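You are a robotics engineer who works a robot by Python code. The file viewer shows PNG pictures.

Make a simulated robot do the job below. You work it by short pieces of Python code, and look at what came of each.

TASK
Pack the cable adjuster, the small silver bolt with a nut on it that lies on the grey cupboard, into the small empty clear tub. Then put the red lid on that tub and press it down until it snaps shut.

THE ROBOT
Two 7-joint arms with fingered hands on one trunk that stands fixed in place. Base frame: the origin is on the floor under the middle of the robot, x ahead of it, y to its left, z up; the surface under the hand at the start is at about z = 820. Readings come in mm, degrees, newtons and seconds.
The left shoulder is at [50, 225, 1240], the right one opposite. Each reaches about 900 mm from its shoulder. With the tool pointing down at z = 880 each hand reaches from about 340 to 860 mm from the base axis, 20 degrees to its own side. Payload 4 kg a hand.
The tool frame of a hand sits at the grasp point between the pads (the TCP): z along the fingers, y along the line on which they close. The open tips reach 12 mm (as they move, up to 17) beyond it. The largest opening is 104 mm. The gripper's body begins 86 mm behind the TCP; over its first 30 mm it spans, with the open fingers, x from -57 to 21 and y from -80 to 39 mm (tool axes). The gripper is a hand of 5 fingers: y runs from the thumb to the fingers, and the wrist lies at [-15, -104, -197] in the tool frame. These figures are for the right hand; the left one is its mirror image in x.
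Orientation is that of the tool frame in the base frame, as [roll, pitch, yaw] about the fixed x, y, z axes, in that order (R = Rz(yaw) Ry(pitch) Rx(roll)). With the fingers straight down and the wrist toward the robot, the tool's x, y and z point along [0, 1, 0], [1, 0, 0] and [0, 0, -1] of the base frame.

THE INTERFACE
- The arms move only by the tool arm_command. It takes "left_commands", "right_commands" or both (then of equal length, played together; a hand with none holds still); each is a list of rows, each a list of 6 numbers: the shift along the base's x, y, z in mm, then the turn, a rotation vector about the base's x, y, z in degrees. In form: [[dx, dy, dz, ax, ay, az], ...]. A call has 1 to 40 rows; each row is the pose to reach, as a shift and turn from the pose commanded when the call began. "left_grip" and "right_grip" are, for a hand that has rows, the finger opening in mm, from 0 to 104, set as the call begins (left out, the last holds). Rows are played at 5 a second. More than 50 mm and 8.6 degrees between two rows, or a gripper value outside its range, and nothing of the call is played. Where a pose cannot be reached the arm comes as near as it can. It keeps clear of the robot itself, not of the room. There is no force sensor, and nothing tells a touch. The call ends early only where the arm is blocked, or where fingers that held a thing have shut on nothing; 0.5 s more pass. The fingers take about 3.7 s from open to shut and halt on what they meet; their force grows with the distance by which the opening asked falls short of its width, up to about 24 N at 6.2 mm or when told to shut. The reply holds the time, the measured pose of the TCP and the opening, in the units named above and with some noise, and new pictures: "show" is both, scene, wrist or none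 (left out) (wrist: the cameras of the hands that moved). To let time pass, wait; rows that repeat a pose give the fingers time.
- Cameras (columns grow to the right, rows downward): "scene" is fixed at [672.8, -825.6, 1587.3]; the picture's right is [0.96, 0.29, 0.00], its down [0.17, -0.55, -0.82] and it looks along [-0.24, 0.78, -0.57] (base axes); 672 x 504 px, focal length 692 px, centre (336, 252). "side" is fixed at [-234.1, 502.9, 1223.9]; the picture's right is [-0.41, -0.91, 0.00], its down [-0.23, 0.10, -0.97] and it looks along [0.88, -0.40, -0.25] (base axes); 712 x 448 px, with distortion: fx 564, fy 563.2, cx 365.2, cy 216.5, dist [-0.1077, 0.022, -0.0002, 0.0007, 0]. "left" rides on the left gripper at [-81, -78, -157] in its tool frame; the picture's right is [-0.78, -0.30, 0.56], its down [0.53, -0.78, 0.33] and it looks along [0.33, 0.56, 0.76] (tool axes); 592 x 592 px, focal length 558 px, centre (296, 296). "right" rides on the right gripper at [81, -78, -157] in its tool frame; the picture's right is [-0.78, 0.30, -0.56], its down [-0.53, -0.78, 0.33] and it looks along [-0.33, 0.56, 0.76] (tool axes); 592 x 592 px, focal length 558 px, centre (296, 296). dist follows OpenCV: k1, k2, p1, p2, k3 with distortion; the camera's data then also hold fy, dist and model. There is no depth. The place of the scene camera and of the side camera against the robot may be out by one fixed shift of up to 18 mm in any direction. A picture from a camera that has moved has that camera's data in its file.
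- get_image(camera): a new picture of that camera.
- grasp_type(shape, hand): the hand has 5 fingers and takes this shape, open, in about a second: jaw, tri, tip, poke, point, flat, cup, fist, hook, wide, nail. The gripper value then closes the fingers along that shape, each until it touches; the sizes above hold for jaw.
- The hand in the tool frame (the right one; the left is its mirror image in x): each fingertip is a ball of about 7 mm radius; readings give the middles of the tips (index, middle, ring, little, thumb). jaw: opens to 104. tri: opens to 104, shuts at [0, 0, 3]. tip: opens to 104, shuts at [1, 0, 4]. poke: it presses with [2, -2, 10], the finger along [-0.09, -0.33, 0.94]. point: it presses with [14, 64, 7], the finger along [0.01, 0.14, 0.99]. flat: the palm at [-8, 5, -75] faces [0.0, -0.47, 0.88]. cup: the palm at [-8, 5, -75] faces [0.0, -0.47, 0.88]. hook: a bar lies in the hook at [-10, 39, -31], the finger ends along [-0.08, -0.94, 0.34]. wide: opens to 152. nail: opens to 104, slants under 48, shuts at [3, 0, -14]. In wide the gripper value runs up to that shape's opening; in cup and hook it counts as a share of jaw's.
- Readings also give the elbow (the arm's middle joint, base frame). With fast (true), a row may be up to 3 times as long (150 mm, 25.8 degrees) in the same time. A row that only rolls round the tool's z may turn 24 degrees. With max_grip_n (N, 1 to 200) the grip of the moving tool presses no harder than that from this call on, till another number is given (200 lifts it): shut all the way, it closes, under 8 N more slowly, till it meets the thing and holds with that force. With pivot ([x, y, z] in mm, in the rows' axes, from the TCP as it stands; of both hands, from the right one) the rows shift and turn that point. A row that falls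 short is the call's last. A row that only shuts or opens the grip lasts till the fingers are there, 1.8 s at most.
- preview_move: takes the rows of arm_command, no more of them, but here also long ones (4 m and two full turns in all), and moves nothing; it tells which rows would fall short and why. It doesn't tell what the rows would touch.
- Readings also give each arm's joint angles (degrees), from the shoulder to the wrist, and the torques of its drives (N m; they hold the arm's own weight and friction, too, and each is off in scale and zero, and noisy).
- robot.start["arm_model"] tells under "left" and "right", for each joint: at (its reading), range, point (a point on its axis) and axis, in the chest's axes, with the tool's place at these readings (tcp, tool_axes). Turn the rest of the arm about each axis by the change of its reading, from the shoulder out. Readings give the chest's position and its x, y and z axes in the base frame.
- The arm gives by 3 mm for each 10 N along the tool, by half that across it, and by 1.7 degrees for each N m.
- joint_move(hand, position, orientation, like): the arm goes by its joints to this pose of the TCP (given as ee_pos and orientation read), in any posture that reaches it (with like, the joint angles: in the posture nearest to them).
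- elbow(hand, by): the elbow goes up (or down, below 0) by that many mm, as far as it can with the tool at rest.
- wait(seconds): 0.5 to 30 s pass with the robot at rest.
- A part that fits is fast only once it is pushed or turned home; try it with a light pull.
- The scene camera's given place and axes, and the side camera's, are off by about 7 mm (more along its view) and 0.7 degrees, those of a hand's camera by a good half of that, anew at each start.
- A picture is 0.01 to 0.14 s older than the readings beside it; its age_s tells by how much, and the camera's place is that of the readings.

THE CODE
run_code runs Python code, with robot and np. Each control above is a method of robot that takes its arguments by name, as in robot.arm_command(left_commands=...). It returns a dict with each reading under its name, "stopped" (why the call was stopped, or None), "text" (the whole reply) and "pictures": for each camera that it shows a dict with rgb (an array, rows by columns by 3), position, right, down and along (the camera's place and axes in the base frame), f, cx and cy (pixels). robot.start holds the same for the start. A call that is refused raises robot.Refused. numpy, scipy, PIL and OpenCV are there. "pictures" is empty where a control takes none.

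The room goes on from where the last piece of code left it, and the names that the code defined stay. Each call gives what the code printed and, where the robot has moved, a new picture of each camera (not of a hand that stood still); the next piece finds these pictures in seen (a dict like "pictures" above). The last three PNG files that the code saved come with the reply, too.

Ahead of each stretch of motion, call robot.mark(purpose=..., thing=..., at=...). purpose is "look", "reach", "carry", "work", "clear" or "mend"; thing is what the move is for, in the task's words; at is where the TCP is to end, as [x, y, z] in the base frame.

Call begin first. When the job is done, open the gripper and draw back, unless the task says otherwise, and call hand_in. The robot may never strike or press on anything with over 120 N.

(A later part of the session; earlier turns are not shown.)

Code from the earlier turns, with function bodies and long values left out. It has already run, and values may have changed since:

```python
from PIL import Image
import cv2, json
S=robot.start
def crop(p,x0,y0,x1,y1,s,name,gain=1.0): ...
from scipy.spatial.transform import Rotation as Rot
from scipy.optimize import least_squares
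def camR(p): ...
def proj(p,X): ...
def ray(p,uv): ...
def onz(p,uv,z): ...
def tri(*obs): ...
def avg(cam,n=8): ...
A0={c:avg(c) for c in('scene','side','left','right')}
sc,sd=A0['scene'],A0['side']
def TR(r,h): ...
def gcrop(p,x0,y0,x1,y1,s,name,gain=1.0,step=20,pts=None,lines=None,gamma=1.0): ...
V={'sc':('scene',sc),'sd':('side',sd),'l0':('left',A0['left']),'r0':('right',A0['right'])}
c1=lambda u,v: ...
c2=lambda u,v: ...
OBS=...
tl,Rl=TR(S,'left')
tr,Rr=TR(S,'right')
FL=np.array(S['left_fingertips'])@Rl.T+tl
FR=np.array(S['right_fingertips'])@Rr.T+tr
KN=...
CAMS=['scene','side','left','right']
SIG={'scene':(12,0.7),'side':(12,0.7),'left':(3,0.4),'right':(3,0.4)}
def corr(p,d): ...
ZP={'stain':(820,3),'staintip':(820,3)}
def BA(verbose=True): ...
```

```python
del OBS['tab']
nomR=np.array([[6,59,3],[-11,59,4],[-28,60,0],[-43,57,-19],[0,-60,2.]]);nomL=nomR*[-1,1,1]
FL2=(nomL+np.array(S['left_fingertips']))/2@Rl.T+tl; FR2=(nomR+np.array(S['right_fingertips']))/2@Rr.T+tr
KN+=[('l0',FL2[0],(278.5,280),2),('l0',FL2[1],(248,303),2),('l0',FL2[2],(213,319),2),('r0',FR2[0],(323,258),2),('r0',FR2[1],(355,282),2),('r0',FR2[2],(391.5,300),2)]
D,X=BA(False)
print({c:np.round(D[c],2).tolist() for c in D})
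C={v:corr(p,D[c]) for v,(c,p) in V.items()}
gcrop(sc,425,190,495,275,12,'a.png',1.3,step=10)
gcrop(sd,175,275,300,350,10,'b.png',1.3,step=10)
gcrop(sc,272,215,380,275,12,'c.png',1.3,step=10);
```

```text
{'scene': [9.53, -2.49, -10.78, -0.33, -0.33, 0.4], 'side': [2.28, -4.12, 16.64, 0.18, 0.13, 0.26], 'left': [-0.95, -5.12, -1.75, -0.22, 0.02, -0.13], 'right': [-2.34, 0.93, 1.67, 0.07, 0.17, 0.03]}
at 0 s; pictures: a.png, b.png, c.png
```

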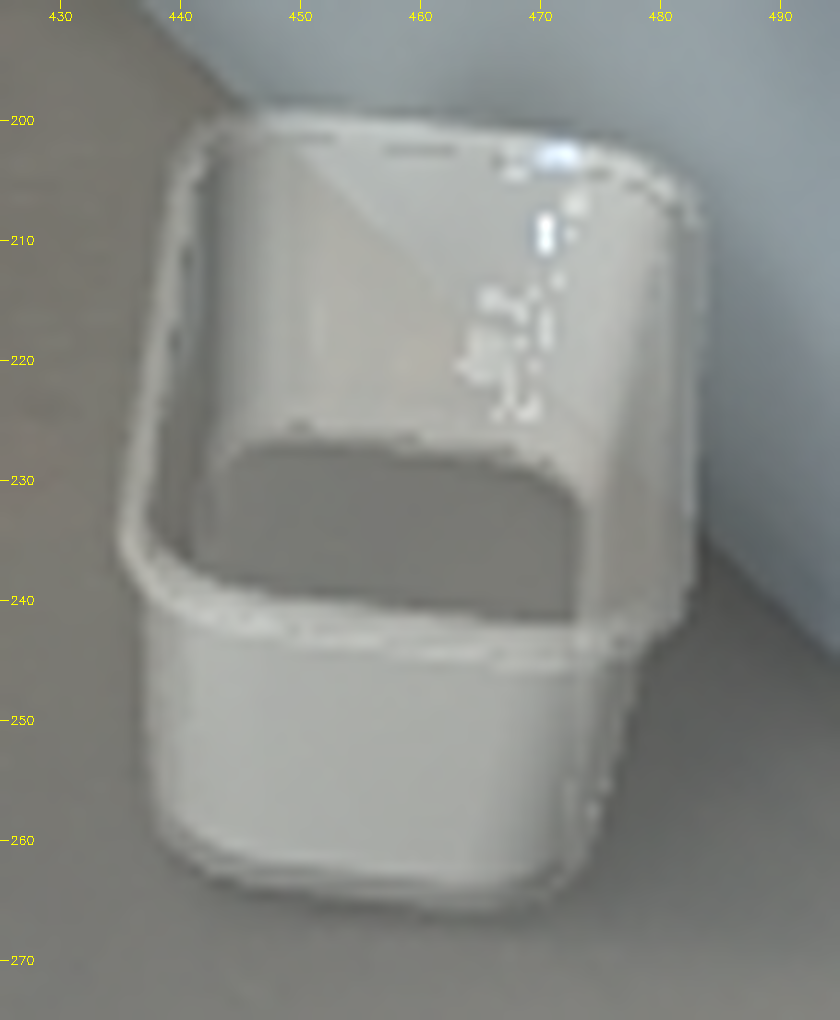

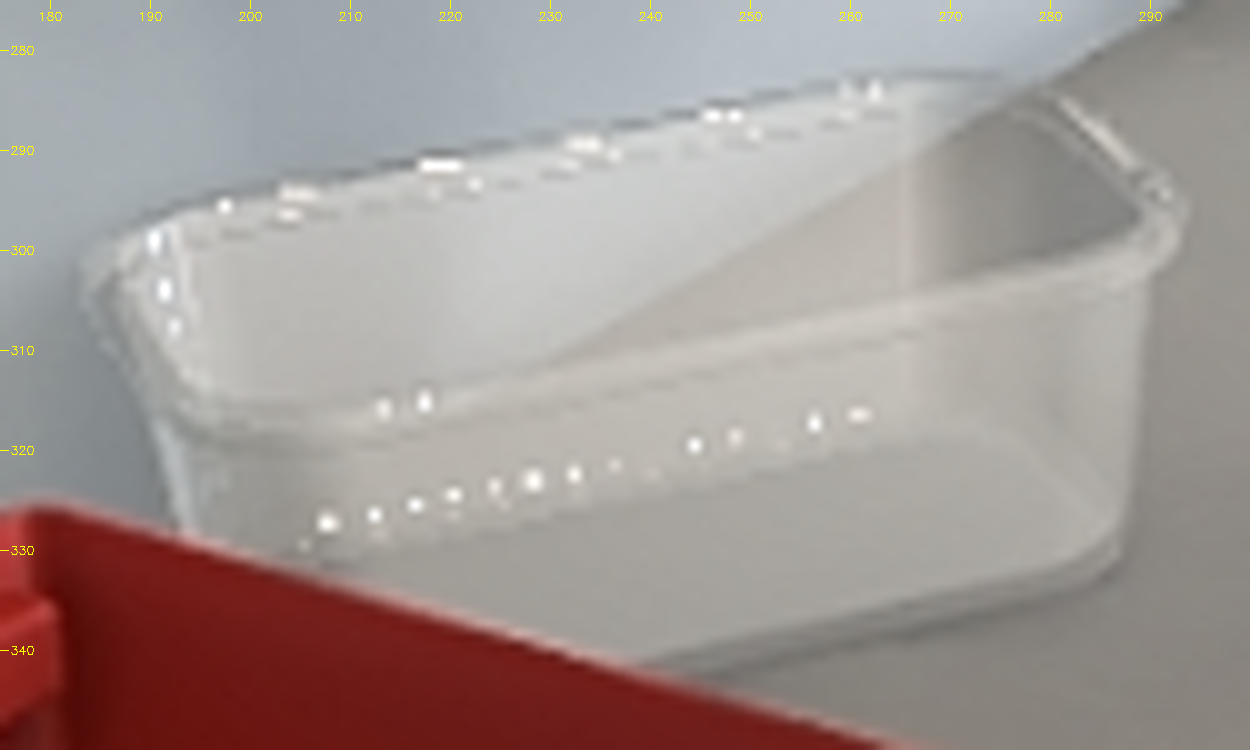

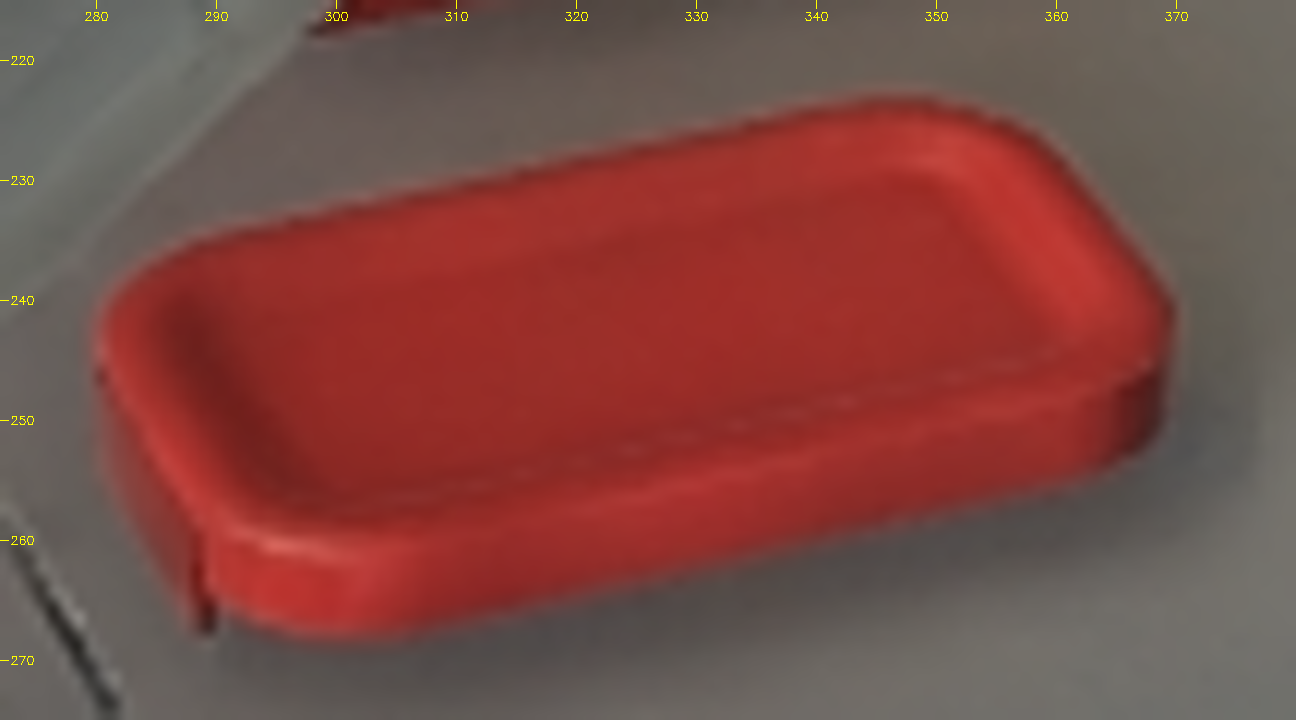

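```python
def rr(L,W,r,n=10):
    pts=[]
    for k,(sx,sy) in enumerate([(1,1),(-1,1),(-1,-1),(1,-1)]):
        for t in np.linspace(0,np.pi/2,n)+k*np.pi/2: pts.append([sx*(L/2-r)+r*np.cos(t),sy*(W/2-r)+r*np.sin(t),0])
    pts.append(pts[0]);return np.array(pts)
def Rz(a): return Rot.from_euler('z',a,degrees=True).as_matrix()
def Ry(a): return Rot.from_euler('y',a,degrees=True).as_matrix()
def Rx(a): return Rot.from_euler('x',a,degrees=True).as_matrix()
def pdist(poly,q):
    q=np.atleast_2d(q);a=poly[:-1];d=poly[1:]-a
    w=q[:,None]-a[None];t=np.clip((w*d).sum(2)/((d*d).sum(1)+1e-12),0,1)
    e=w-t[...,None]*d;n=np.linalg.norm(e,axis=2);i=n.argmin(1);k=np.arange(len(q))
    return n[k,i]*np.sign(d[i,0]*e[k,i,1]-d[i,1]*e[k,i,0])
def cv(pts,x0,y0,s): return np.array(pts,float)/s+[x0,y0]
tub_top={'sc':cv([(300,108),(450,122),(590,137),(670,165),(704,220),(700,380),(696,530),(119,520),(143,350),(172,170),(210,120)],425,190,12),
 'sd':cv([(80,265),(130,228),(220,196),(450,153),(700,106),(900,73),(1000,78),(1075,100),(1150,163),(1187,205)],175,275,10),
 'l0':cv([(540,493),(480,509),(450,532),(437,575),(446,635),(465,687),(500,711),(535,717)],320,0,2)}
tub_low={'sc':cv([(230,638),(400,657),(560,672),(160,600)],425,190,12),'sd':cv([(300,438),(500,410),(800,353),(1100,293)],175,275,10)}
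tub_bot={'sc':cv([(165,845),(240,890),(380,905),(500,912),(570,885)],425,190,12),'sd':cv([(750,665),(900,628),(1050,595),(1115,562)],175,275,10)}
def ftub(x):
    cx,cy,z,yaw,L,W,r,hb,ins,z0=x;R=Rz(yaw);res=[]
    for v,q in tub_top.items(): res+=list(pdist(proj(C[v],rr(L,W,r)@R.T+[cx,cy,z]),q)*(0.3 if v=='l0' else 1))
    for v,q in tub_low.items(): res+=list(pdist(proj(C[v],rr(L,W,r)@R.T+[cx,cy,z-hb]),q))
    for v,q in tub_bot.items(): res+=list(pdist(proj(C[v],rr(L-2*ins,W-2*ins,r-4)@R.T+[cx,cy,z0]),q))
    return res
s=least_squares(ftub,[590,340,872,97,150,85,18,3,9,820]);print('tub',s.x,np.std(s.fun));TUB=s.x
lid_top={'sc':cv([(97,330),(130,275),(200,238),(400,194),(650,138),(850,97),(940,97),(1040,132),(1100,205),(1170,300)],272,215,12),
'sd':cv([(575,408),(615,386),(665,379),(800,410),(950,450),(1020,472),(1055,505)],170,260,4)}
lid_bot={'sc':cv([(250,623),(340,643),(430,630),(700,568),(1000,498),(1100,473),(1155,435)],272,215,12),'sd':cv([(770,640),(850,664),(915,675),(970,667)],170,260,4)}
lid_edge={'sc':cv([(500,535),(800,460),(1000,412),(320,552)],272,215,12),'sd':cv([(800,598),(930,627)],170,260,4)}
def flid(x):
    cx,cy,z,yaw,L,W,r,h,pit=x;R=Rz(yaw)@Ry(pit);res=[]
    for v,q in lid_top.items(): res+=list(pdist(proj(C[v],(rr(L,W,r)+[0,0,h])@R.T+[cx,cy,z]),q))
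    for v,q in lid_edge.items(): res+=list(0.5*pdist(proj(C[v],(rr(L,W,r)+[0,0,h])@R.T+[cx,cy,z]),q))
    for v,q in lid_bot.items(): res+=list(pdist(proj(C[v],rr(L,W,r)@R.T+[cx,cy,z]),q))
    return res
s=least_squares(flid,[340,240,822,39,155,88,20,13,0]);print('lid',s.x,np.std(s.fun));LID=s.x
for n in X: print(n,X[n])
U=np.array([np.cos(np.radians(38.75)),np.sin(np.radians(38.75)),0]);Wd=np.array([-U[1],U[0],0])
print('wall',[onz(C['sc'],c1(*q),820)@U for q in[(460,397),(700,625),(820,738)]],[onz(C['sd'],c2(*q),820)@U for q in[(600,543),(835,410)]],X['cabBL']@U,X['cabFL']@U,X['cabFL']@Wd)
print('bin',onz(C['sc'],c1(378,505),820),onz(C['sc'],c1(200,543),820),onz(C['sd'],c2(770,792),943),onz(C['sd'],c2(40,817),943))
print('fan hub',tri((C['sc'],c1(886,783)),(C['sd'],c2(1015,193))))
print('tabs',onz(C['sc'],(272+208/12,215+634/12),820),onz(C['sd'],c2(923,923),820))
cx,cy,z,yaw,L,W,r,h,pit=LID;R=Rz(yaw)@Ry(pit)
ll=lambda v:[(proj(C[v],(rr(L,W,r)+[0,0,hh])@R.T+[cx,cy,z]),(0,255,0)) for hh in(0,h)]
gcrop(sd,305,345,445,440,9,'a.png',1.5,step=10,lines=ll('sd'));
```

```text
tub [591.7 345.2 878.3  95.9 163.2  90.   26.3   3.4   9.4 820.7] 0.4025883436325298
lid [346.3 243.1 827.9  39.1 167.2  96.7  28.3  16.4  -0.2] 0.20903785714128137
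cabFL [ 491.1  332.8 1120. ]
cabFR [ 739.7   23.5 1120.4]
cabBL [ 609.6  433.4 1120.6]
gapF [391.8  -3.9 817. ]
gapB [403.    6.1 816.8]
h1 [331.    8.4 774. ]
h2 [390.1 -63.8 773.2]
stain [ 640.2 -171.1  819.3]
staintip [ 606.8 -188.8  821.6]
knob [ 791.8 -150.3  881.5]
binBR [388.8 452.1 943.3]
sock [ 778.4  220.8 1010.9]
bhead [534.  -83.3 825.6]
btip [561.6 -62.3 825.7]
x34 [ 675.8  105.9 1123.7]
wall [np.float64(748.518300771003), np.float64(748.3976160752745), np.float64(749.0689557610356)] [np.float64(749.366400683312), np.float64(753.4643372327048)] 746.6515022804739 591.3106530047334 -47.79086019156729
bin [385.7 457.3 820. ] [257.1 349.9 820. ] [211.3 308.8 943. ] [294.8 565.7 943. ]
fan hub (array([ 774.7, -155.1, 1083.8]), [0.0, 0.0])
tabs [297.9 170.6 820. ] [264.7 208.7 820. ]
at 0 s; pictures: a.png
```

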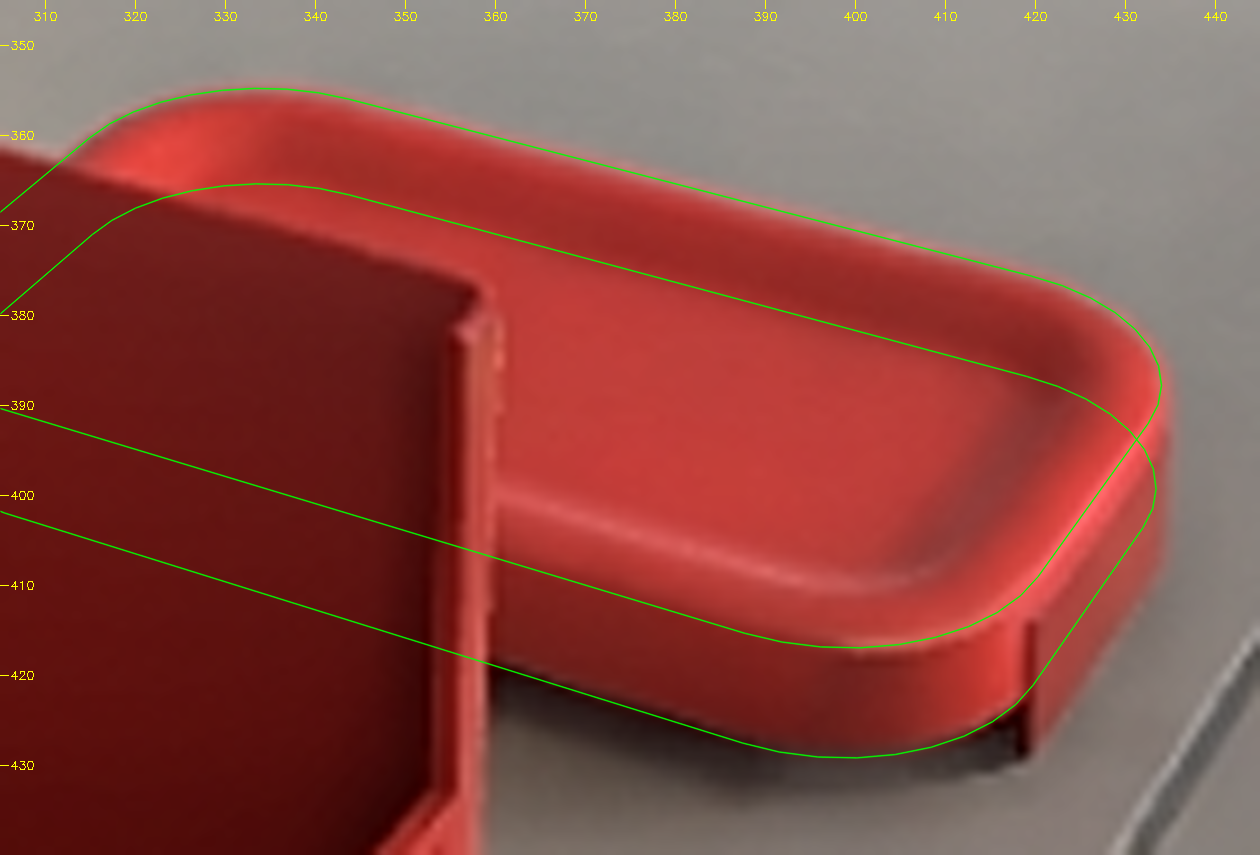

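```python
from scipy.interpolate import CubicSpline,PchipInterpolator
R0=np.array([[0,1,0],[1,0,0],[0,0,-1.]])
def ori(head,side=0,back=0):
    # side>0: wrist leans toward tool -x ; back>0: wrist leans toward tool -y
    return Rz(head)@Rx(side)@Ry(-back)@R0
print(np.round(ori(0,15,0)@[0,0,-100]),np.round(ori(0,0,15)@[0,0,-100]))
g=robot.get_image(camera='left');print(g.keys())
AM=S['arm_model']
CMD={'left':(np.array([448.8,455.2,1177.2]),ori(24.3)),'right':(np.array([625.2,-0.4,1176.8]),ori(24.3))}
def uw(u,w,z): return u*U+w*Wd+[0,0,z]
def path(start,wps,v=40,va=7,n=None,ease=True):
    P=np.array([start[0]]+[w[0] for w in wps],float);Rs=[start[1]]+[w[1] for w in wps]
    rv=np.array([Rot.from_matrix(R@Rs[0].T).as_rotvec(degrees=True) for R in Rs])
    d=np.maximum(np.linalg.norm(np.diff(P,axis=0),axis=1)/v,np.linalg.norm(np.diff(rv,axis=0),axis=1)/va)+1e-6
    s=np.r_[0,np.cumsum(d)];f=PchipInterpolator(s,np.c_[P-P[0],rv])
    if n is None: n=int(np.ceil(s[-1]*1.08))+(2 if ease and s[-1]>2 else 0)
    w=np.ones(n)
    if ease and n>4: w[0]=w[-1]=0.35;w[1]=w[-2]=0.75
    return f(np.cumsum(w)/w.sum()*s[-1])
def rowpose(start,row): return start[0]+row[:3],Rot.from_rotvec(row[3:],degrees=True).as_matrix()@start[1]
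def prev(h,wps):
    st=CMD[h];rows=[list(w[0]-st[0])+list(Rot.from_matrix(w[1]@st[1].T).as_rotvec(degrees=True)) for w in wps]
    r=robot.preview_move(**{h+'_commands':np.array(rows).tolist()});print(r['text']);return r
a_=Rz(TUB[3])@[1,0,0];b_=Rz(TUB[3]-90)@[1,0,0];Tc=np.array([TUB[0],TUB[1],0]);Z=np.array([0,0,1.])
Lc=np.array([LID[0],LID[1],0]);la=Rz(LID[3])@[1,0,0]
r=prev('left',[(uw(500,20,1100),ori(5)),(uw(420,-170,960),ori(-28)),(np.array([545,-75,880]),ori(-53)),(np.array([545,-75,820]),ori(-53)),(np.array([545,-75,880]),ori(-53)),(Tc-20*a_+900*Z,ori(0,25,5)),(Tc+835*Z,ori(0,25,5))])
print(r.keys())
r=prev('right',[(np.array([480,120,1000]),ori(75,8)),(Lc+30*la+880*Z,ori(129,15)),(Lc+30*la+840*Z,ori(129,15)),(np.array([480,270,900]),ori(65,15)),(Tc-30*a_+900*Z,ori(6,15)),(Tc-30*a_+872*Z,ori(6,15)),(Tc+885*Z,ori(40,0,25))])
r=prev('right',[(np.array([480,120,1000]),ori(-10,8)),(Lc-30*la+880*Z,ori(-51,15)),(Lc-30*la+840*Z,ori(-51,15)),(np.array([480,270,900]),ori(-20,15)),(Tc-30*a_+900*Z,ori(6,15)),(Tc-30*a_+872*Z,ori(6,15))])
r=prev('left',[(uw(500,20,1100),ori(5)),(Lc-40*la+880*Z,ori(-51,15)),(Lc-40*la+840*Z,ori(-51,15)),(np.array([480,270,900]),ori(-20,15)),(Tc-40*a_+900*Z,ori(6,15)),(Tc-40*a_+872*Z,ori(6,15))])
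```

```text
[  0. -26.  97.] [-26.   0.  97.]
dict_keys(['stopped', 'text', 'taken', 'pictures'])
every row is in reach
left fingertips at the last pose, as now bent (base frame): [[650.0, 339.0, 835.0], [651.0, 355.0, 841.0], [652.0, 368.0, 852.0], [647.0, 374.0, 876.0], [533.0, 348.0, 829.0]]
dict_keys(['stopped', 'text', 'every row is in reach', 'left fingertips at the last pose, as now bent (base frame)', 'pictures'])
right hand would fall short: row 2, 3, 4, 5, 6, 7 (row 2: the arm would meet the robot's body; short by 8.0 mm and 2.0 degrees; no clear posture reaches the last pose from here)
right fingertips at the last pose, as now bent (base frame): [[629.0, 384.0, 907.0], [641.0, 372.0, 907.0], [651.0, 358.0, 911.0], [653.0, 340.0, 927.0], [551.0, 311.0, 859.0]]
right hand would fall short: row 2, 3, 4, 5, 6 (row 2: the arm would meet the robot's body; short by 46.0 mm and 9.0 degrees; no clear posture reaches the last pose from here; it does with the tool turned by [23.0, -18.0, -6.0] degrees about the base axes)
right fingertips at the last pose, as now bent (base frame): [[652.0, 328.0, 871.0], [654.0, 312.0, 866.0], [656.0, 295.0, 865.0], [656.0, 275.0, 880.0], [536.0, 310.0, 871.0]]
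left hand would fall short: row 2, 3, 4 (row 2: joint 4 at its end (1 is at the shoulder); short by 243.0 mm and 55.0 degrees; another posture of the arm reaches the last pose)
left fingertips at the last pose, as now bent (base frame): [[654.0, 307.0, 868.0], [653.0, 323.0, 872.0], [653.0, 339.0, 880.0], [649.0, 348.0, 902.0], [537.0, 300.0, 871.0]]
at 0 s; pictures: scene, side
```

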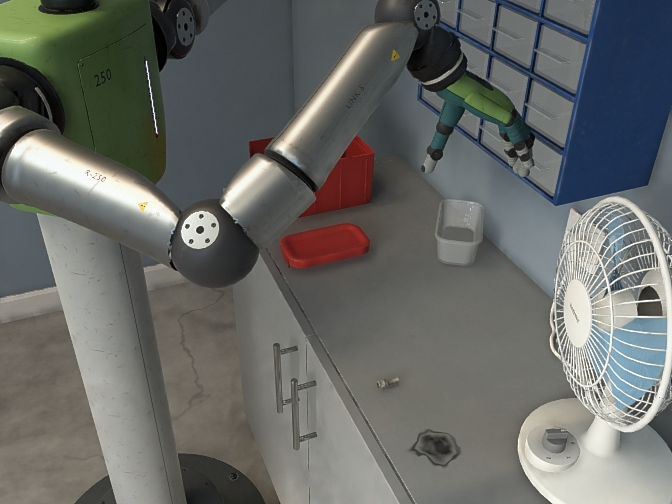

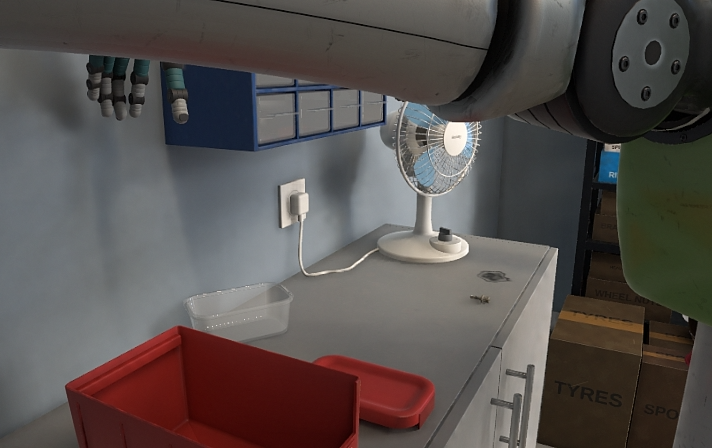

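```python
CH=np.array([0,0,1239.3])
def fk(h,q):
    m=AM[h];R=np.eye(3);t=np.zeros(3);pts=[]
    for i in range(7):
        p=np.array(m['point'][i]);ax=np.array(m['axis'][i]);ax=ax/np.linalg.norm(ax)
        pts.append(R@p+t+CH)
        Ri=cv2.Rodrigues(ax*np.radians(q[i]-m['at'][i]))[0];t=t+R@(p-Ri@p);R=R@Ri
    return R@np.array(m['tcp'])+t+CH,R@np.array(m['tool_axes']).T,np.array(pts)
def ik(h,p,R,q0,ez=None):
    lim=np.array(AM[h]['range'])
    def f(q):
        t,Rq,pts=fk(h,q);r=np.r_[t-p,200*cv2.Rodrigues(Rq@R.T)[0].ravel(),0.02*(q-q0)]
        return r if ez is None else np.r_[r,0.1*(pts[3][2]-ez)]
    s=least_squares(f,np.clip(q0,lim[:,0]+1.1,lim[:,1]-1.1),bounds=(lim[:,0]+1,lim[:,1]-1));return s.x,np.linalg.norm(s.fun[:6])
q=np.array(AM['left']['at']);q[3]=144;pts=fk('left',q)[2];print('min reach',np.linalg.norm(pts[5]-pts[1]))
BOX={'cab':([591,-445,1120],[750,-48,1600]),'hand':([575,-445,1150],[600,-60,1600]),'bin':([330,107,820],[590,260,944]),'wall':([750,-900,0],[900,900,2000]),'top':([300,-700,0],[750,400,820])}
def toU(p): return np.stack([p@U,p@Wd,p[...,2]],-1)
def clear(h,q):
    t,R,pts=fk(h,q);sx=-1 if h=='left' else 1
    sp=[(pts[1]+(pts[3]-pts[1])*k,52,'upper') for k in np.linspace(0,1,6)]+[(pts[3]+(pts[5]-pts[3])*k,48-12*k,'fore') for k in np.linspace(0,0.9,10)]
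    ax=(pts[6]-pts[5])/np.linalg.norm(pts[6]-pts[5])
    sp+=[(pts[5],38,'wrist'),(pts[5]+ax*60,38,'flange'),(t+R@[81*sx,-78,-157],22,'cam')]
    out={}
    for n,(lo,hi) in BOX.items():
        d=[(np.linalg.norm(toU(c)-np.clip(toU(c),lo,hi))-r,nm) for c,r,nm in sp];m=min(d);out[n]=(round(m[0]),m[1])
    return out
q0=np.array(AM['left']['at'])
def chain(h,wps,q,st=None,all=False):
    st=st or CMD[h]
    for w in wps:
        worst={}
        for row in path(st,[w],ease=False):
            q,e=ik(h,*rowpose(st,row),q);c=clear(h,q)
            for k in c: worst[k]=min(worst.get(k,(1e9,'')),c[k])
        st=w;print(w[0],'e%.1f'%e,np.round(q),'elb',np.round(fk(h,q)[2][3]),{k:v for k,v in worst.items() if v[0]<70})
    return q
wp=[(uw(500,20,1100),ori(5)),(uw(420,-170,960),ori(-28)),(np.array([545,-75,820]),ori(-53)),(np.array([560,150,910]),ori(-25,15)),(Tc-20*a_+900*Z,ori(0,25,5)),(Tc+835*Z,ori(0,25,5)),(Tc-20*a_+900*Z,ori(0,25,5))]
q1=chain('left',wp,q0)
for s_,th,bk in[(-40,15,0),(-30,15,0),(-30,15,5),(-30,10,5)]:
    print(s_,th,bk)
    chain('left',[(Lc+s_*la+880*Z,ori(-51,th,bk)),(Lc+s_*la+840*Z,ori(-51,th,bk)),(np.array([480,270,900]),ori(-20,th,bk)),(Tc+s_*a_+903*Z,ori(6,th,bk)),(Tc+s_*a_+877*Z,ori(6,th,bk))],q1,wp[-1])
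print('flip')
chain('left',[(Lc+40*la+880*Z,ori(129,15)),(Lc+40*la+840*Z,ori(129,15))],q1,wp[-1]);
```

```text
min reach 248.9128384241099
[ 377.4  328.6 1100. ] e0.1 [  2.  80.  17. 143.  68. -88.  53.] elb [  71.  570. 1182.] {}
[434.  130.3 960. ] e0.0 [-62. 137.  40. 132.  38. -41.  86.] elb [ 290.  456. 1348.] {}
[545 -75 820] e203.0 [-65. 146.  37. 116.  12. -10.  96.] elb [ 326.  411. 1350.] {'hand': (67, 'fore')}
[560 150 910] e34.5 [-65. 146.  35. 113.  36. -36.  83.] elb [ 326.  411. 1350.] {'cab': (67, 'fore'), 'hand': (54, 'fore')}
[593.7 325.4 900. ] e11.6 [-65. 146.  24. 105.  34. -48.  96.] elb [ 325.  414. 1347.] {'cab': (22, 'fore'), 'hand': (11, 'fore')}
[591.7 345.2 835. ] e50.5 [-65. 146.  14. 103.  23. -37. 108.] elb [ 324.  417. 1346.] {'cab': (17, 'fore'), 'hand': (19, 'fore')}
[593.7 325.4 900. ] e11.6 [-65. 146.  24. 105.  34. -48.  96.] elb [ 325.  414. 1347.] {'cab': (17, 'fore'), 'hand': (11, 'fore')}
-40 15 0
[315.2 217.9 880. ] e9.5 [-64. 128.   8. 143. -16. -42.  88.] elb [ 254.  499. 1318.] {'cab': (46, 'fore'), 'hand': (37, 'fore'), 'bin': (66, 'flange')}
[315.2 217.9 840. ] e20.7 [-65. 146.   0. 140. -29. -47. 114.] elb [ 320.  423. 1343.] {'bin': (53, 'flange')}
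[480 270 900] e0.0 [-57. 146.  13. 124.  13. -40. 110.] elb [ 305.  417. 1384.] {'bin': (64, 'flange')}
[595.8 305.5 903. ] e8.1 [-65. 146.  27. 101.  48. -43.  94.] elb [ 325.  413. 1348.] {'cab': (7, 'wrist'), 'hand': (-5, 'fore')}
[595.8 305.5 877. ] e24.7 [-65. 146.  23. 101.  44. -39.  99.] elb [ 325.  414. 1347.] {'cab': (6, 'fore'), 'hand': (-2, 'fore')}
-30 15 0
[323.  224.2 880. ] e3.7 [-62. 128.   7. 143. -16. -42.  88.] elb [ 251.  499. 1323.] {'cab': (48, 'fore'), 'hand': (39, 'fore'), 'bin': (68, 'flange')}
[323.  224.2 840. ] e17.0 [-65. 145.   0. 139. -30. -46. 113.] elb [ 317.  428. 1342.] {'bin': (50, 'flange')}
[480 270 900] e0.0 [-57. 146.  13. 124.  14. -40. 110.] elb [ 305.  418. 1384.] {'bin': (63, 'flange')}
[594.8 315.4 903. ] e4.0 [-65. 146.  26. 100.  48. -43.  94.] elb [ 325.  413. 1348.] {'cab': (4, 'fore'), 'hand': (-8, 'fore')}
[594.8 315.4 877. ] e20.9 [-65. 146.  22. 101.  44. -38.  99.] elb [ 325.  414. 1347.] {'cab': (2, 'fore'), 'hand': (-3, 'fore')}
-30 15 5
[323.  224.2 880. ] e0.2 [-62. 123.   5. 143. -26. -41.  91.] elb [ 230.  517. 1311.] {'cab': (46, 'fore'), 'hand': (37, 'fore'), 'bin': (56, 'flange')}
[323.  224.2 840. ] e19.4 [-65. 134.   0. 138. -38. -43. 109.] elb [ 279.  476. 1324.] {'bin': (36, 'flange')}
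[480 270 900] e0.0 [-57. 146.  10. 126.   2. -44. 119.] elb [ 306.  418. 1381.] {'bin': (51, 'flange')}
[594.8 315.4 903. ] e3.0 [-65. 146.  24. 103.  38. -44. 103.] elb [ 325.  414. 1347.] {'cab': (15, 'fore'), 'hand': (4, 'fore')}
[594.8 315.4 877. ] e20.5 [-65. 146.  21. 103.  33. -40. 108.] elb [ 325.  415. 1347.] {'cab': (13, 'fore'), 'hand': (10, 'fore')}
-30 10 5
[323.  224.2 880. ] e0.0 [-59. 118.   5. 141. -21. -32.  88.] elb [ 204.  532. 1308.] {'cab': (45, 'fore'), 'hand': (36, 'fore'), 'bin': (57, 'flange')}
[323.  224.2 840. ] e12.4 [-65. 134.   0. 136. -40. -39. 116.] elb [ 280.  476. 1324.] {'bin': (34, 'flange')}
[480 270 900] e0.0 [-56. 146.   7. 125.  -4. -38. 127.] elb [ 302.  419. 1388.] {'bin': (47, 'flange')}
[594.8 315.4 903. ] e0.0 [-64. 146.  22. 103.  35. -39. 109.] elb [ 322.  415. 1353.] {'cab': (8, 'fore'), 'hand': (3, 'fore')}
[594.8 315.4 877. ] e13.5 [-65. 146.  19. 102.  31. -36. 114.] elb [ 324.  415. 1346.] {'cab': (9, 'fore'), 'hand': (11, 'fore')}
flip
[377.3 268.3 880. ] e28.7 [-65. 146.  28. 109. 118. -71. 171.] elb [ 325.  413. 1348.] {'cab': (31, 'fore'), 'hand': (18, 'fore')}
[377.3 268.3 840. ] e50.8 [-65. 146.  23. 110. 116. -63. 171.] elb [ 325.  414. 1347.] {'cab': (46, 'fore'), 'hand': (33, 'fore')}
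at 0 s; pictures: none, as the robot has not moved
```

```python
def scan(h,p,R,name,seed=[20,40,-10,100,40,-50,40]):
    print(name,p,'wrist',np.round(p+R@[15 if h=='left' else -15,-104,-197]))
    q=np.array(seed,float)
    for ez in(960,1020,1080,1140,1200,1260):
        q,e=ik(h,p,R,q,ez);print('  e%.1f'%e,np.round(q),np.round(fk(h,q)[2][3]),{k:v for k,v in clear(h,q).items() if v[0]<70})
scan('left',np.array([545,-75,820.]),ori(-53),'bolt')
scan('left',Tc-20*a_+895*Z,ori(0,25,10),'over tub')
scan('left',Lc-30*la+840*Z,ori(-51,12,3),'lid')
scan('left',Tc-30*a_+903*Z,ori(6,12,3),'lid over tub')
scan('left',Tc-40*a_+903*Z,ori(6,20,5),'lid over tub')
scan('right',Lc+30*la+840*Z,ori(129,15),'R lid',[80,0,-60,60,50,-60,30])
scan('right',Tc-30*a_+875*Z,ori(6,15),'R tub',[80,0,-60,60,50,-60,30])
```

```text
bolt [545. -75. 820.] wrist [ 494.   17. 1017.]
  e0.0 [ 35.   6. -46.  82.  33. -66.  -7.] [261. 245. 960.] {'bin': (29, 'upper')}
  e0.0 [ 49.  15. -69.  82.  45. -55.   8.] [ 314.  295. 1019.] {'bin': (53, 'upper')}
  e0.0 [ 62.  17. -88.  82.  52. -45.  20.] [ 351.  309. 1079.] {}
  e0.0 [  74.   16. -105.   82.   57.  -35.   31.] [ 377.  301. 1140.] {'cab': (66, 'upper'), 'hand': (58, 'upper')}
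  e0.0 [  85.   11. -122.   82.   59.  -24.   44.] [ 395.  275. 1199.] {'cab': (60, 'upper'), 'hand': (47, 'upper')}
  e0.0 [  96.    2. -140.   82.   49.  -12.   72.] [ 400.  223. 1258.] {}
over tub [593.7 325.4 895. ] wrist [ 457.  265. 1061.]
  e0.0 [ 20.  31. -21. 105.  -0. -75.  15.] [172. 399. 961.] {'cab': (53, 'wrist'), 'hand': (66, 'wrist'), 'bin': (-35, 'upper')}
  e0.0 [ 29.  44. -39. 105.   7. -74.  31.] [ 192.  458. 1019.] {'cab': (53, 'wrist'), 'hand': (66, 'wrist'), 'bin': (23, 'upper')}
  e0.0 [ 43.  52. -60. 105.  12. -72.  44.] [ 215.  490. 1079.] {'cab': (53, 'wrist'), 'hand': (66, 'wrist')}
  e0.0 [ 62.  55. -84. 105.  16. -69.  57.] [ 240.  502. 1139.] {'cab': (51, 'fore'), 'hand': (62, 'fore')}
  e0.0 [  81.   54. -109.  105.   20.  -65.   69.] [ 267.  497. 1199.] {'cab': (43, 'fore'), 'hand': (53, 'fore')}
  e0.0 [  98.   48. -132.  105.   23.  -60.   83.] [ 296.  474. 1259.] {'cab': (36, 'fore'), 'hand': (41, 'fore')}
lid [323.  224.2 840. ] wrist [ 232.  297. 1030.]
  e0.0 [-28.  29.   3. 137.  41. -66. -37.] [-76. 398. 961.] {'bin': (27, 'fore')}
  e0.0 [-28.  48.  -6. 137.  38. -53. -20.] [ -43.  482. 1019.] {'bin': (34, 'flange')}
  e0.0 [-22.  63. -18. 137.  31. -44.  -2.] [   5.  534. 1079.] {'bin': (34, 'flange')}
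  e0.0 [ -1.  76. -44. 137.  20. -37.  20.] [  62.  560. 1138.] {'bin': (34, 'flange')}
  e0.1 [  63.   79. -113.  137.    4.  -34.   44.] [ 123.  565. 1192.] {'bin': (34, 'flange')}
  e0.2 [  92.   73. -146.  137.   -7.  -34.   62.] [ 166.  556. 1227.] {'bin': (34, 'flange')}
lid over tub [594.8 315.4 903. ] wrist [ 484.  279. 1093.]
  e0.0 [ 24.  27. -16. 102.   8. -84.  18.] [198. 379. 961.] {'cab': (10, 'wrist'), 'hand': (23, 'wrist'), 'bin': (-35, 'upper')}
  e0.0 [ 32.  41. -34. 102.  19. -80.  34.] [ 209.  447. 1019.] {'cab': (10, 'wrist'), 'hand': (23, 'wrist'), 'bin': (23, 'upper')}
  e0.0 [ 45.  50. -54. 102.  26. -75.  47.] [ 225.  484. 1079.] {'cab': (10, 'wrist'), 'hand': (23, 'wrist')}
  e0.0 [ 61.  55. -77. 102.  32. -69.  58.] [ 243.  500. 1139.] {'cab': (10, 'wrist'), 'hand': (23, 'fore')}
  e0.0 [  80.   55. -102.  102.   36.  -63.   68.] [ 263.  501. 1199.] {'cab': (9, 'fore'), 'hand': (16, 'fore')}
  e0.0 [  98.   50. -126.  102.   40.  -55.   79.] [ 285.  484. 1259.] {'cab': (6, 'fore'), 'hand': (10, 'fore')}
lid over tub [595.8 305.5 903. ] wrist [ 481.  243. 1084.]
  e0.0 [ 25.  26. -22. 102.   0. -85.  19.] [203. 373. 961.] {'cab': (35, 'wrist'), 'hand': (44, 'wrist'), 'bin': (-35, 'upper')}
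  e0.0 [ 35.  40. -40. 102.  11. -83.  35.] [ 221.  438. 1019.] {'cab': (35, 'wrist'), 'hand': (43, 'wrist'), 'bin': (23, 'upper')}
  e0.0 [ 48.  48. -60. 102.  19. -80.  48.] [ 241.  471. 1079.] {'cab': (35, 'wrist'), 'hand': (44, 'wrist')}
  e0.0 [ 64.  51. -82. 102.  25. -76.  59.] [ 262.  485. 1139.] {'cab': (34, 'fore'), 'hand': (38, 'fore')}
  e0.0 [  82.   51. -105.  102.   31.  -70.   70.] [ 284.  483. 1199.] {'cab': (28, 'fore'), 'hand': (27, 'fore')}
  e0.0 [  97.   45. -127.  102.   36.  -63.   81.] [ 307.  463. 1259.] {'cab': (25, 'fore'), 'hand': (19, 'fore')}
R lid [369.6 262.  840. ] wrist [ 486.  222. 1026.]
  e9.1 [ 57. -22. -77.  43.  91. -80. -65.] [ 320.  -76. 1072.] {}
  e8.1 [ 60. -22. -81.  42.  96. -78. -66.] [ 326.  -76. 1082.] {}
  e7.5 [ 63. -22. -88.  42. 104. -76. -67.] [ 332.  -75. 1095.] {}
  e7.6 [ 66. -22. -95.  42. 112. -73. -68.] [ 339.  -75. 1109.] {}
  e8.4 [  69.  -22. -100.   43.  119.  -70.  -69.] [ 345.  -76. 1122.] {}
  e9.6 [  71.  -22. -105.   44.  125.  -67.  -69.] [ 349.  -76. 1133.] {}
R tub [594.8 315.4 875. ] wrist [ 498.  239. 1061.]
  e19.4 [ 64. -22. -83.  43.  30. -52.  77.] [ 336.  -76. 1102.] {'cab': (49, 'cam')}
  e19.0 [ 65. -22. -85.  43.  33. -52.  78.] [ 338.  -75. 1108.] {'cab': (49, 'cam')}
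  e18.8 [ 67. -22. -88.  43.  35. -51.  79.] [ 341.  -75. 1114.] {'cab': (49, 'cam')}
  e18.8 [ 68. -22. -91.  43.  38. -50.  80.] [ 344.  -75. 1120.] {'cab': (48, 'cam')}
  e18.9 [ 69. -22. -94.  43.  40. -49.  82.] [ 346.  -75. 1127.] {'cab': (48, 'cam')}
  e19.3 [ 71. -22. -96.  43.  43. -48.  83.] [ 349.  -76. 1133.] {'cab': (47, 'cam')}
at 0 s; pictures: none, as the robot has not moved
```

```python
def handclear(p,R,op=104):
    o=op/2+7
    sp=[([x,35,-65],18,'knuckle') for x in(-10,15,42)]+[([15,-10,-100],38,'palm'),([15,-50,-130],38,'palm2'),([15,-104,-197],38,'wrist'),([-81,-78,-157],22,'cam')]
    sp+=[([x,max(o+3,45),-28],10,'fing') for x in(-8,11,28,46)]+[([x,o,z],7.5,'tip') for x,z in((-6,3),(11,4),(28,0),(43,-19))]+[([0,-o,2],8,'thumb')]
    out={}
    for n,(lo,hi) in BOX.items():
        d=[(round(np.linalg.norm(toU(p+R@c)-np.clip(toU(p+R@c),lo,hi))-r),nm) for c,r,nm in sp];out[n]=min(d)
    return out
def rowsclear(st,rows,op=104):
    w={}
    for row in rows:
        c=handclear(*rowpose(st,row),op)
        for k in c: w[k]=min(w.get(k,(1e9,'')),c[k])
    return w
A=lambda *x:np.array(x,float)
wp=[(A(420,375,1045),ori(8)),(A(425,250,970),ori(-12)),(A(490,70,915),ori(-37)),(A(545,-75,875),ori(-53))]
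st=CMD['left'];rows=path(st,wp);print(len(rows),rowsclear(st,rows))
rest=[(A(545,-75,815),ori(-53)),(A(545,-75,870),ori(-53)),(Tc-20*a_+900*Z,ori(0,25,10)),(Tc+835*Z,ori(0,25,10)),(Tc-20*a_+900*Z,ori(0,25,10)),(Lc-40*la+885*Z,ori(-51,20,4)),(Lc-40*la+840*Z,ori(-51,20,4)),(Lc-40*la+870*Z,ori(-51,20,4)),(Tc-40*a_+903*Z,ori(6,20,4))]
r=prev('left',[rowpose(st,x) for x in rows]+rest)
```

```text
20 {'cab': (29, 'knuckle'), 'hand': (52, 'palm'), 'bin': (93, 'thumb'), 'wall': (39, 'fing'), 'top': (44, 'tip')}
left hand would fall short: row 26, 28 (row 26: joint 4 at its end (1 is at the shoulder); short by 26.0 mm and 4.0 degrees; another posture of the arm reaches the last pose)
left fingertips at the last pose, as now bent (base frame): [[654.0, 306.0, 903.0], [654.0, 322.0, 908.0], [653.0, 337.0, 917.0], [648.0, 344.0, 940.0], [537.0, 301.0, 898.0]]
at 0 s; pictures: scene, side
```

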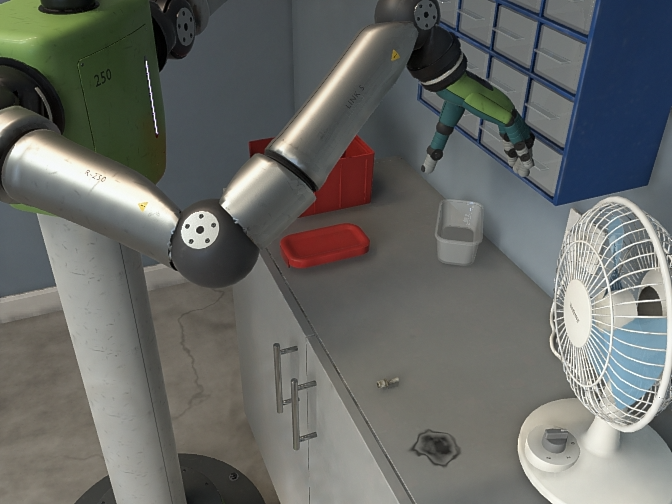

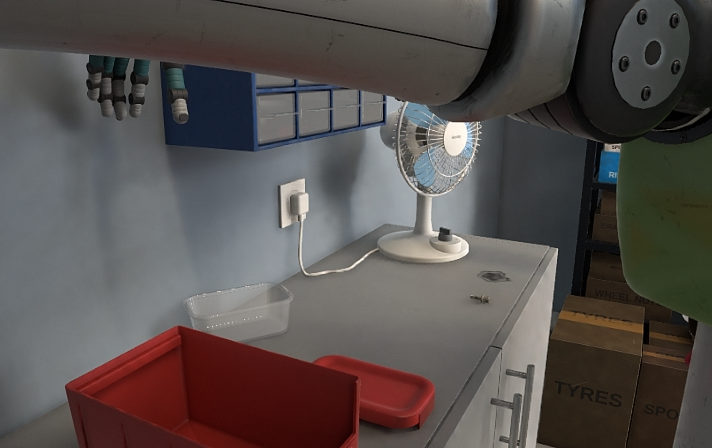

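```python
p0=A0['left'];camP=CMD['left'][1].T@(p0['position']-CMD['left'][0]);camM=camR(p0)@CMD['left'][1]
print(camP,np.round(camM,3).tolist())
def vcam(p,R):
    M=camM@R.T;return dict(position=p+R@camP,right=M[0],down=M[1],along=M[2],f=557.5,cx=296,cy=296)
rim=rr(*TUB[4:7])@Rz(TUB[3]).T+TUB[:3]
best=None
for i,row in enumerate(rows[:12]):
    uv=proj(vcam(*rowpose(st,row)),rim);print(i,rowpose(st,row)[0],uv.min(0),uv.max(0))
    if uv.min(0)[0]>310 and uv.min(0)[1]>20 and uv.max(0)[0]<575: best=i
print(best)
LOG=[]
def play(rows,h='left',grip=None,show='none',**kw):
    rows=np.array(rows,float);k={h+'_commands':rows.tolist()}
    if grip is not None:k[h+'_grip']=grip
    if show!='none':k['show']=show
    r=robot.arm_command(**k,**kw);CMD[h]=rowpose(CMD[h],rows[-1]);LOG.append((CMD[h],r));rep(r,h);return r
def rep(r,h='left'):
    t,R=TR(r,h)
    print('t',r['t'],'stopped',r['stopped'],'pos',t,'err',t-CMD[h][0],Rot.from_matrix(R@CMD[h][1].T).as_rotvec(degrees=True),'grip',r[h+'_gripper_width'])
    print(' tips',r[h+'_fingertips'],'\n q',r[h+'_joint angles'],'elbow',r[h+'_elbow'],'tau',r[h+'_joint torques'])
    if r['stopped']: print(r['text'])
def go(wps,h='left',v=40,va=7,n=None,ease=True,**kw): return play(path(CMD[h],wps,v,va,n,ease),h,**kw)
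if best is not None:
    robot.mark(purpose='reach',thing='cable adjuster',at=[545,-75,820])
    r=robot.grasp_type(shape='nail',hand='left');rep(r)
    r=play(rows[:best+1],grip=26)
    V['l1']=('left',avg('left'));V['sc1']=('scene',avg('scene'));V['sd1']=('side',avg('side'));RD={'1':r}
```

```text
[ -80.4  -78.1 -158.2] [[-0.776, -0.295, 0.557], [0.535, -0.777, 0.333], [0.335, 0.556, 0.761]]
0 [ 445.1  450.8 1164.5] [522.7 180.4] [798.5 338.6]
1 [ 437.6  439.8 1138.2] [489.6 153.1] [761.2 320.4]
2 [ 429.   422.4 1105.6] [439.9 124.3] [701.4 301.7]
3 [ 422.9  402.3 1076.2] [385.9 106.4] [634.4 292.4]
4 [ 420.1  380.1 1050.2] [330.7 101.7] [565.  294.8]
5 [ 420.2  354.8 1027.5] [274.1 110.5] [493.3 310.1]
6 [ 421.1  324.2 1006.9] [213.8 133.1] [416.8 339.2]
7 [422.6 290.8 988.6] [154.3 167. ] [343.  380.8]
8 [424.5 257.4 973.1] [ 99.4 208.7] [277.1 432.6]
9 [428.6 225.2 960.4] [ 50.7 257.3] [221.5 494.9]
10 [438.1 192.5 949.4] [  6.  317.6] [174.3 576.7]
11 [451.2 159.5 939.6] [-36.1 389.2] [133.8 680.1]
4
t 0.9 stopped None pos [ 448.5  455.1 1177.3] err [-0.3 -0.1  0.1] [-0.  -0.1  0. ] grip 103.1
 tips [[-1.2, 58.1, 3.3], [9.2, -3.6, -42.0], [24.9, -7.5, -49.6], [35.9, -9.2, -54.6], [-0.1, -58.5, 1.8]] 
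 q [4.1, 95.9, 16.7, 118.3, 75.6, -83.2, 53.0] elbow [66.0, 573.7, 1285.6] tau [6.62, 14.22, 7.47, -1.24, -0.61, 0.42, 0.04]
t 2.5 stopped None pos [ 419.2  380.3 1051.3] err [-0.9  0.2  1.1] [-0.2 -0.1  0.1] grip 28.3
 tips [[-3.2, 19.0, -14.1], [8.2, -3.7, -48.0], [25.3, -6.3, -55.6], [35.9, -9.1, -61.9], [-2.0, -23.5, -14.9]] 
 q [-3.5, 70.8, 15.8, 133.6, 57.1, -85.5, 44.0] elbow [60.8, 557.1, 1127.7] tau [5.44, 13.08, 6.0, 1.94, -0.66, 0.46, 0.04]
at 2 s; pictures: scene, left, side
```

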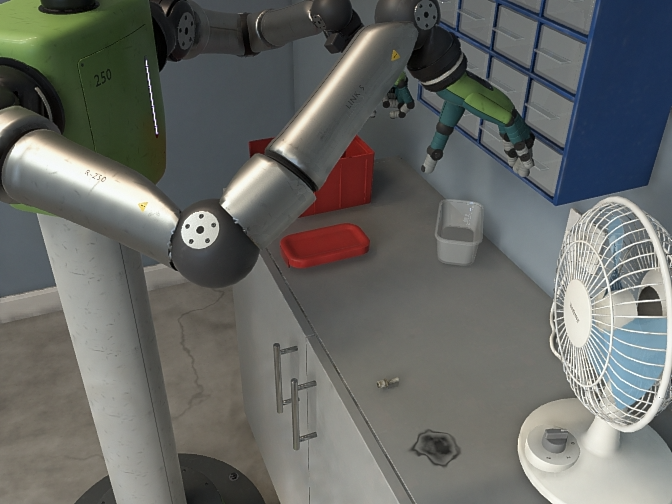

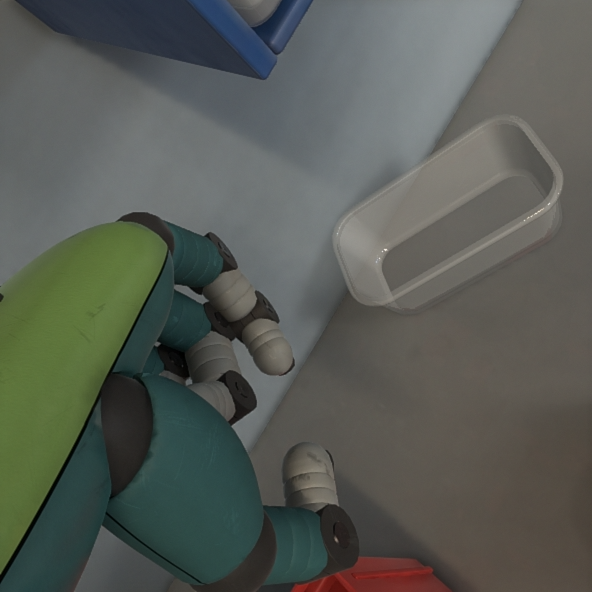

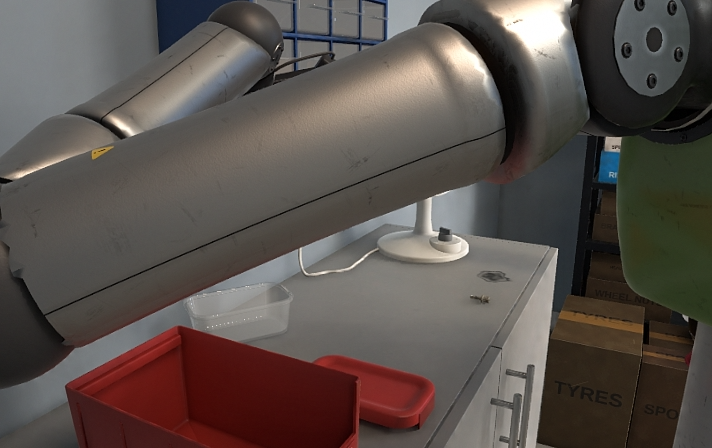

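```python
def jac(h,q):
    t,R,_=fk(h,q);J=np.zeros((6,7))
    for i in range(7):
        d=q.copy();d[i]+=0.01;t2,R2,_=fk(h,d);J[:3,i]=(t2-t)*100;J[3:,i]=200*100*Rot.from_matrix(R2@R.T).as_rotvec()
    return J,t,R
def sim(h,q,st,rows,sub=5,pr=True):
    q=np.array(q,float);last=np.zeros(6)
    for row in rows:
        for k in range(1,sub+1):
            p,R=rowpose(st,last+(row-last)*k/sub);J,t,Rq=jac(h,q)
            q+=np.linalg.pinv(J)@np.r_[p-t,200*Rot.from_matrix(R@Rq.T).as_rotvec()]
        last=row
        if pr: print(p,np.round(q),np.round(fk(h,q)[2][3]),{k:v for k,v in clear(h,q).items() if v[0]<70})
    return q
sim('left',q0,st,rows[:5]);print(r['left_joint angles'])
rows2=path(CMD['left'],wp[1:])
sim('left',r['left_joint angles'],CMD['left'],rows2)
gcrop(V['l1'][1],320,100,580,330,5,'a.png',1.7)
gcrop(V['l1'][1],230,300,370,520,5,'b.png',1.7);
```

```text
[ 445.1  450.8 1164.5] [  5.  92.  16. 120.  73. -85.  52.] [  67.  575. 1260.] {'cab': (65, 'cam'), 'hand': (65, 'cam')}
[ 437.6  439.8 1138.2] [  5.  84.  17. 124.  68. -89.  50.] [  72.  574. 1210.] {}
[ 429.   422.4 1105.6] [  1.  77.  20. 128.  63. -90.  47.] [  70.  567. 1166.] {}
[ 422.9  402.3 1076.2] [ -2.  73.  19. 131.  60. -88.  45.] [  65.  562. 1143.] {}
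[ 420.1  380.1 1050.2] [ -4.  71.  15. 133.  57. -85.  44.] [  62.  558. 1132.] {}
[-3.5, 70.8, 15.8, 133.6, 57.1, -85.5, 44.0]
[ 420.1  369.7 1042.3] [ -3.  71.  13. 134.  56. -84.  44.] [  65.  557. 1129.] {}
[ 420.5  347.1 1025.9] [  0.  71.   6. 135.  54. -81.  44.] [  71.  556. 1126.] {}
[ 421.5  316.6 1005.4] [  6.  68.  -4. 136.  51. -80.  43.] [  84.  549. 1110.] {}
[422.9 285.7 987.2] [ 11.  64. -12. 136.  47. -80.  40.] [  99.  537. 1086.] {}
[424.7 254.4 971.9] [ 14.  59. -18. 136.  44. -81.  37.] [ 114.  521. 1063.] {}
[429.1 222.6 959.4] [ 18.  54. -24. 135.  41. -82.  34.] [ 133.  503. 1042.] {'bin': (57, 'upper')}
[438.8 190.2 948.6] [ 22.  49. -29. 132.  40. -82.  31.] [ 154.  481. 1023.] {'bin': (29, 'upper')}
[452.  157.4 939. ] [ 25.  43. -34. 129.  38. -82.  27.] [ 177.  457. 1009.] {'bin': (13, 'upper')}
[466.8 124.5 930. ] [ 29.  38. -38. 124.  38. -81.  23.] [199. 432. 999.] {'bin': (3, 'upper')}
[481.4  91.6 921.1] [ 32.  33. -42. 119.  37. -80.  20.] [220. 407. 992.] {'bin': (-4, 'upper')}
[494.1  58.9 911.8] [ 34.  29. -45. 114.  37. -78.  16.] [237. 382. 988.] {'bin': (-8, 'upper')}
[506.3  26.3 902.5] [ 36.  24. -47. 109.  37. -76.  13.] [254. 357. 986.] {'bin': (-10, 'upper')}
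[518.7  -6.4 893.4] [ 39.  20. -50. 103.  38. -74.  10.] [269. 330. 986.] {'bin': (-6, 'upper')}
[531.1 -39.1 884.6] [ 41.  15. -52.  96.  39. -72.   6.] [283. 303. 989.] {'bin': (14, 'upper')}
[540.6 -63.6 878. ] [ 43.  12. -53.  90.  39. -70.   3.] [293. 282. 993.] {'bin': (34, 'upper')}
[545. -75. 875.] [ 43.  10. -53.  88.  40. -69.   2.] [297. 271. 995.] {'bin': (44, 'upper')}
at 2 s; pictures: a.png, b.png
```

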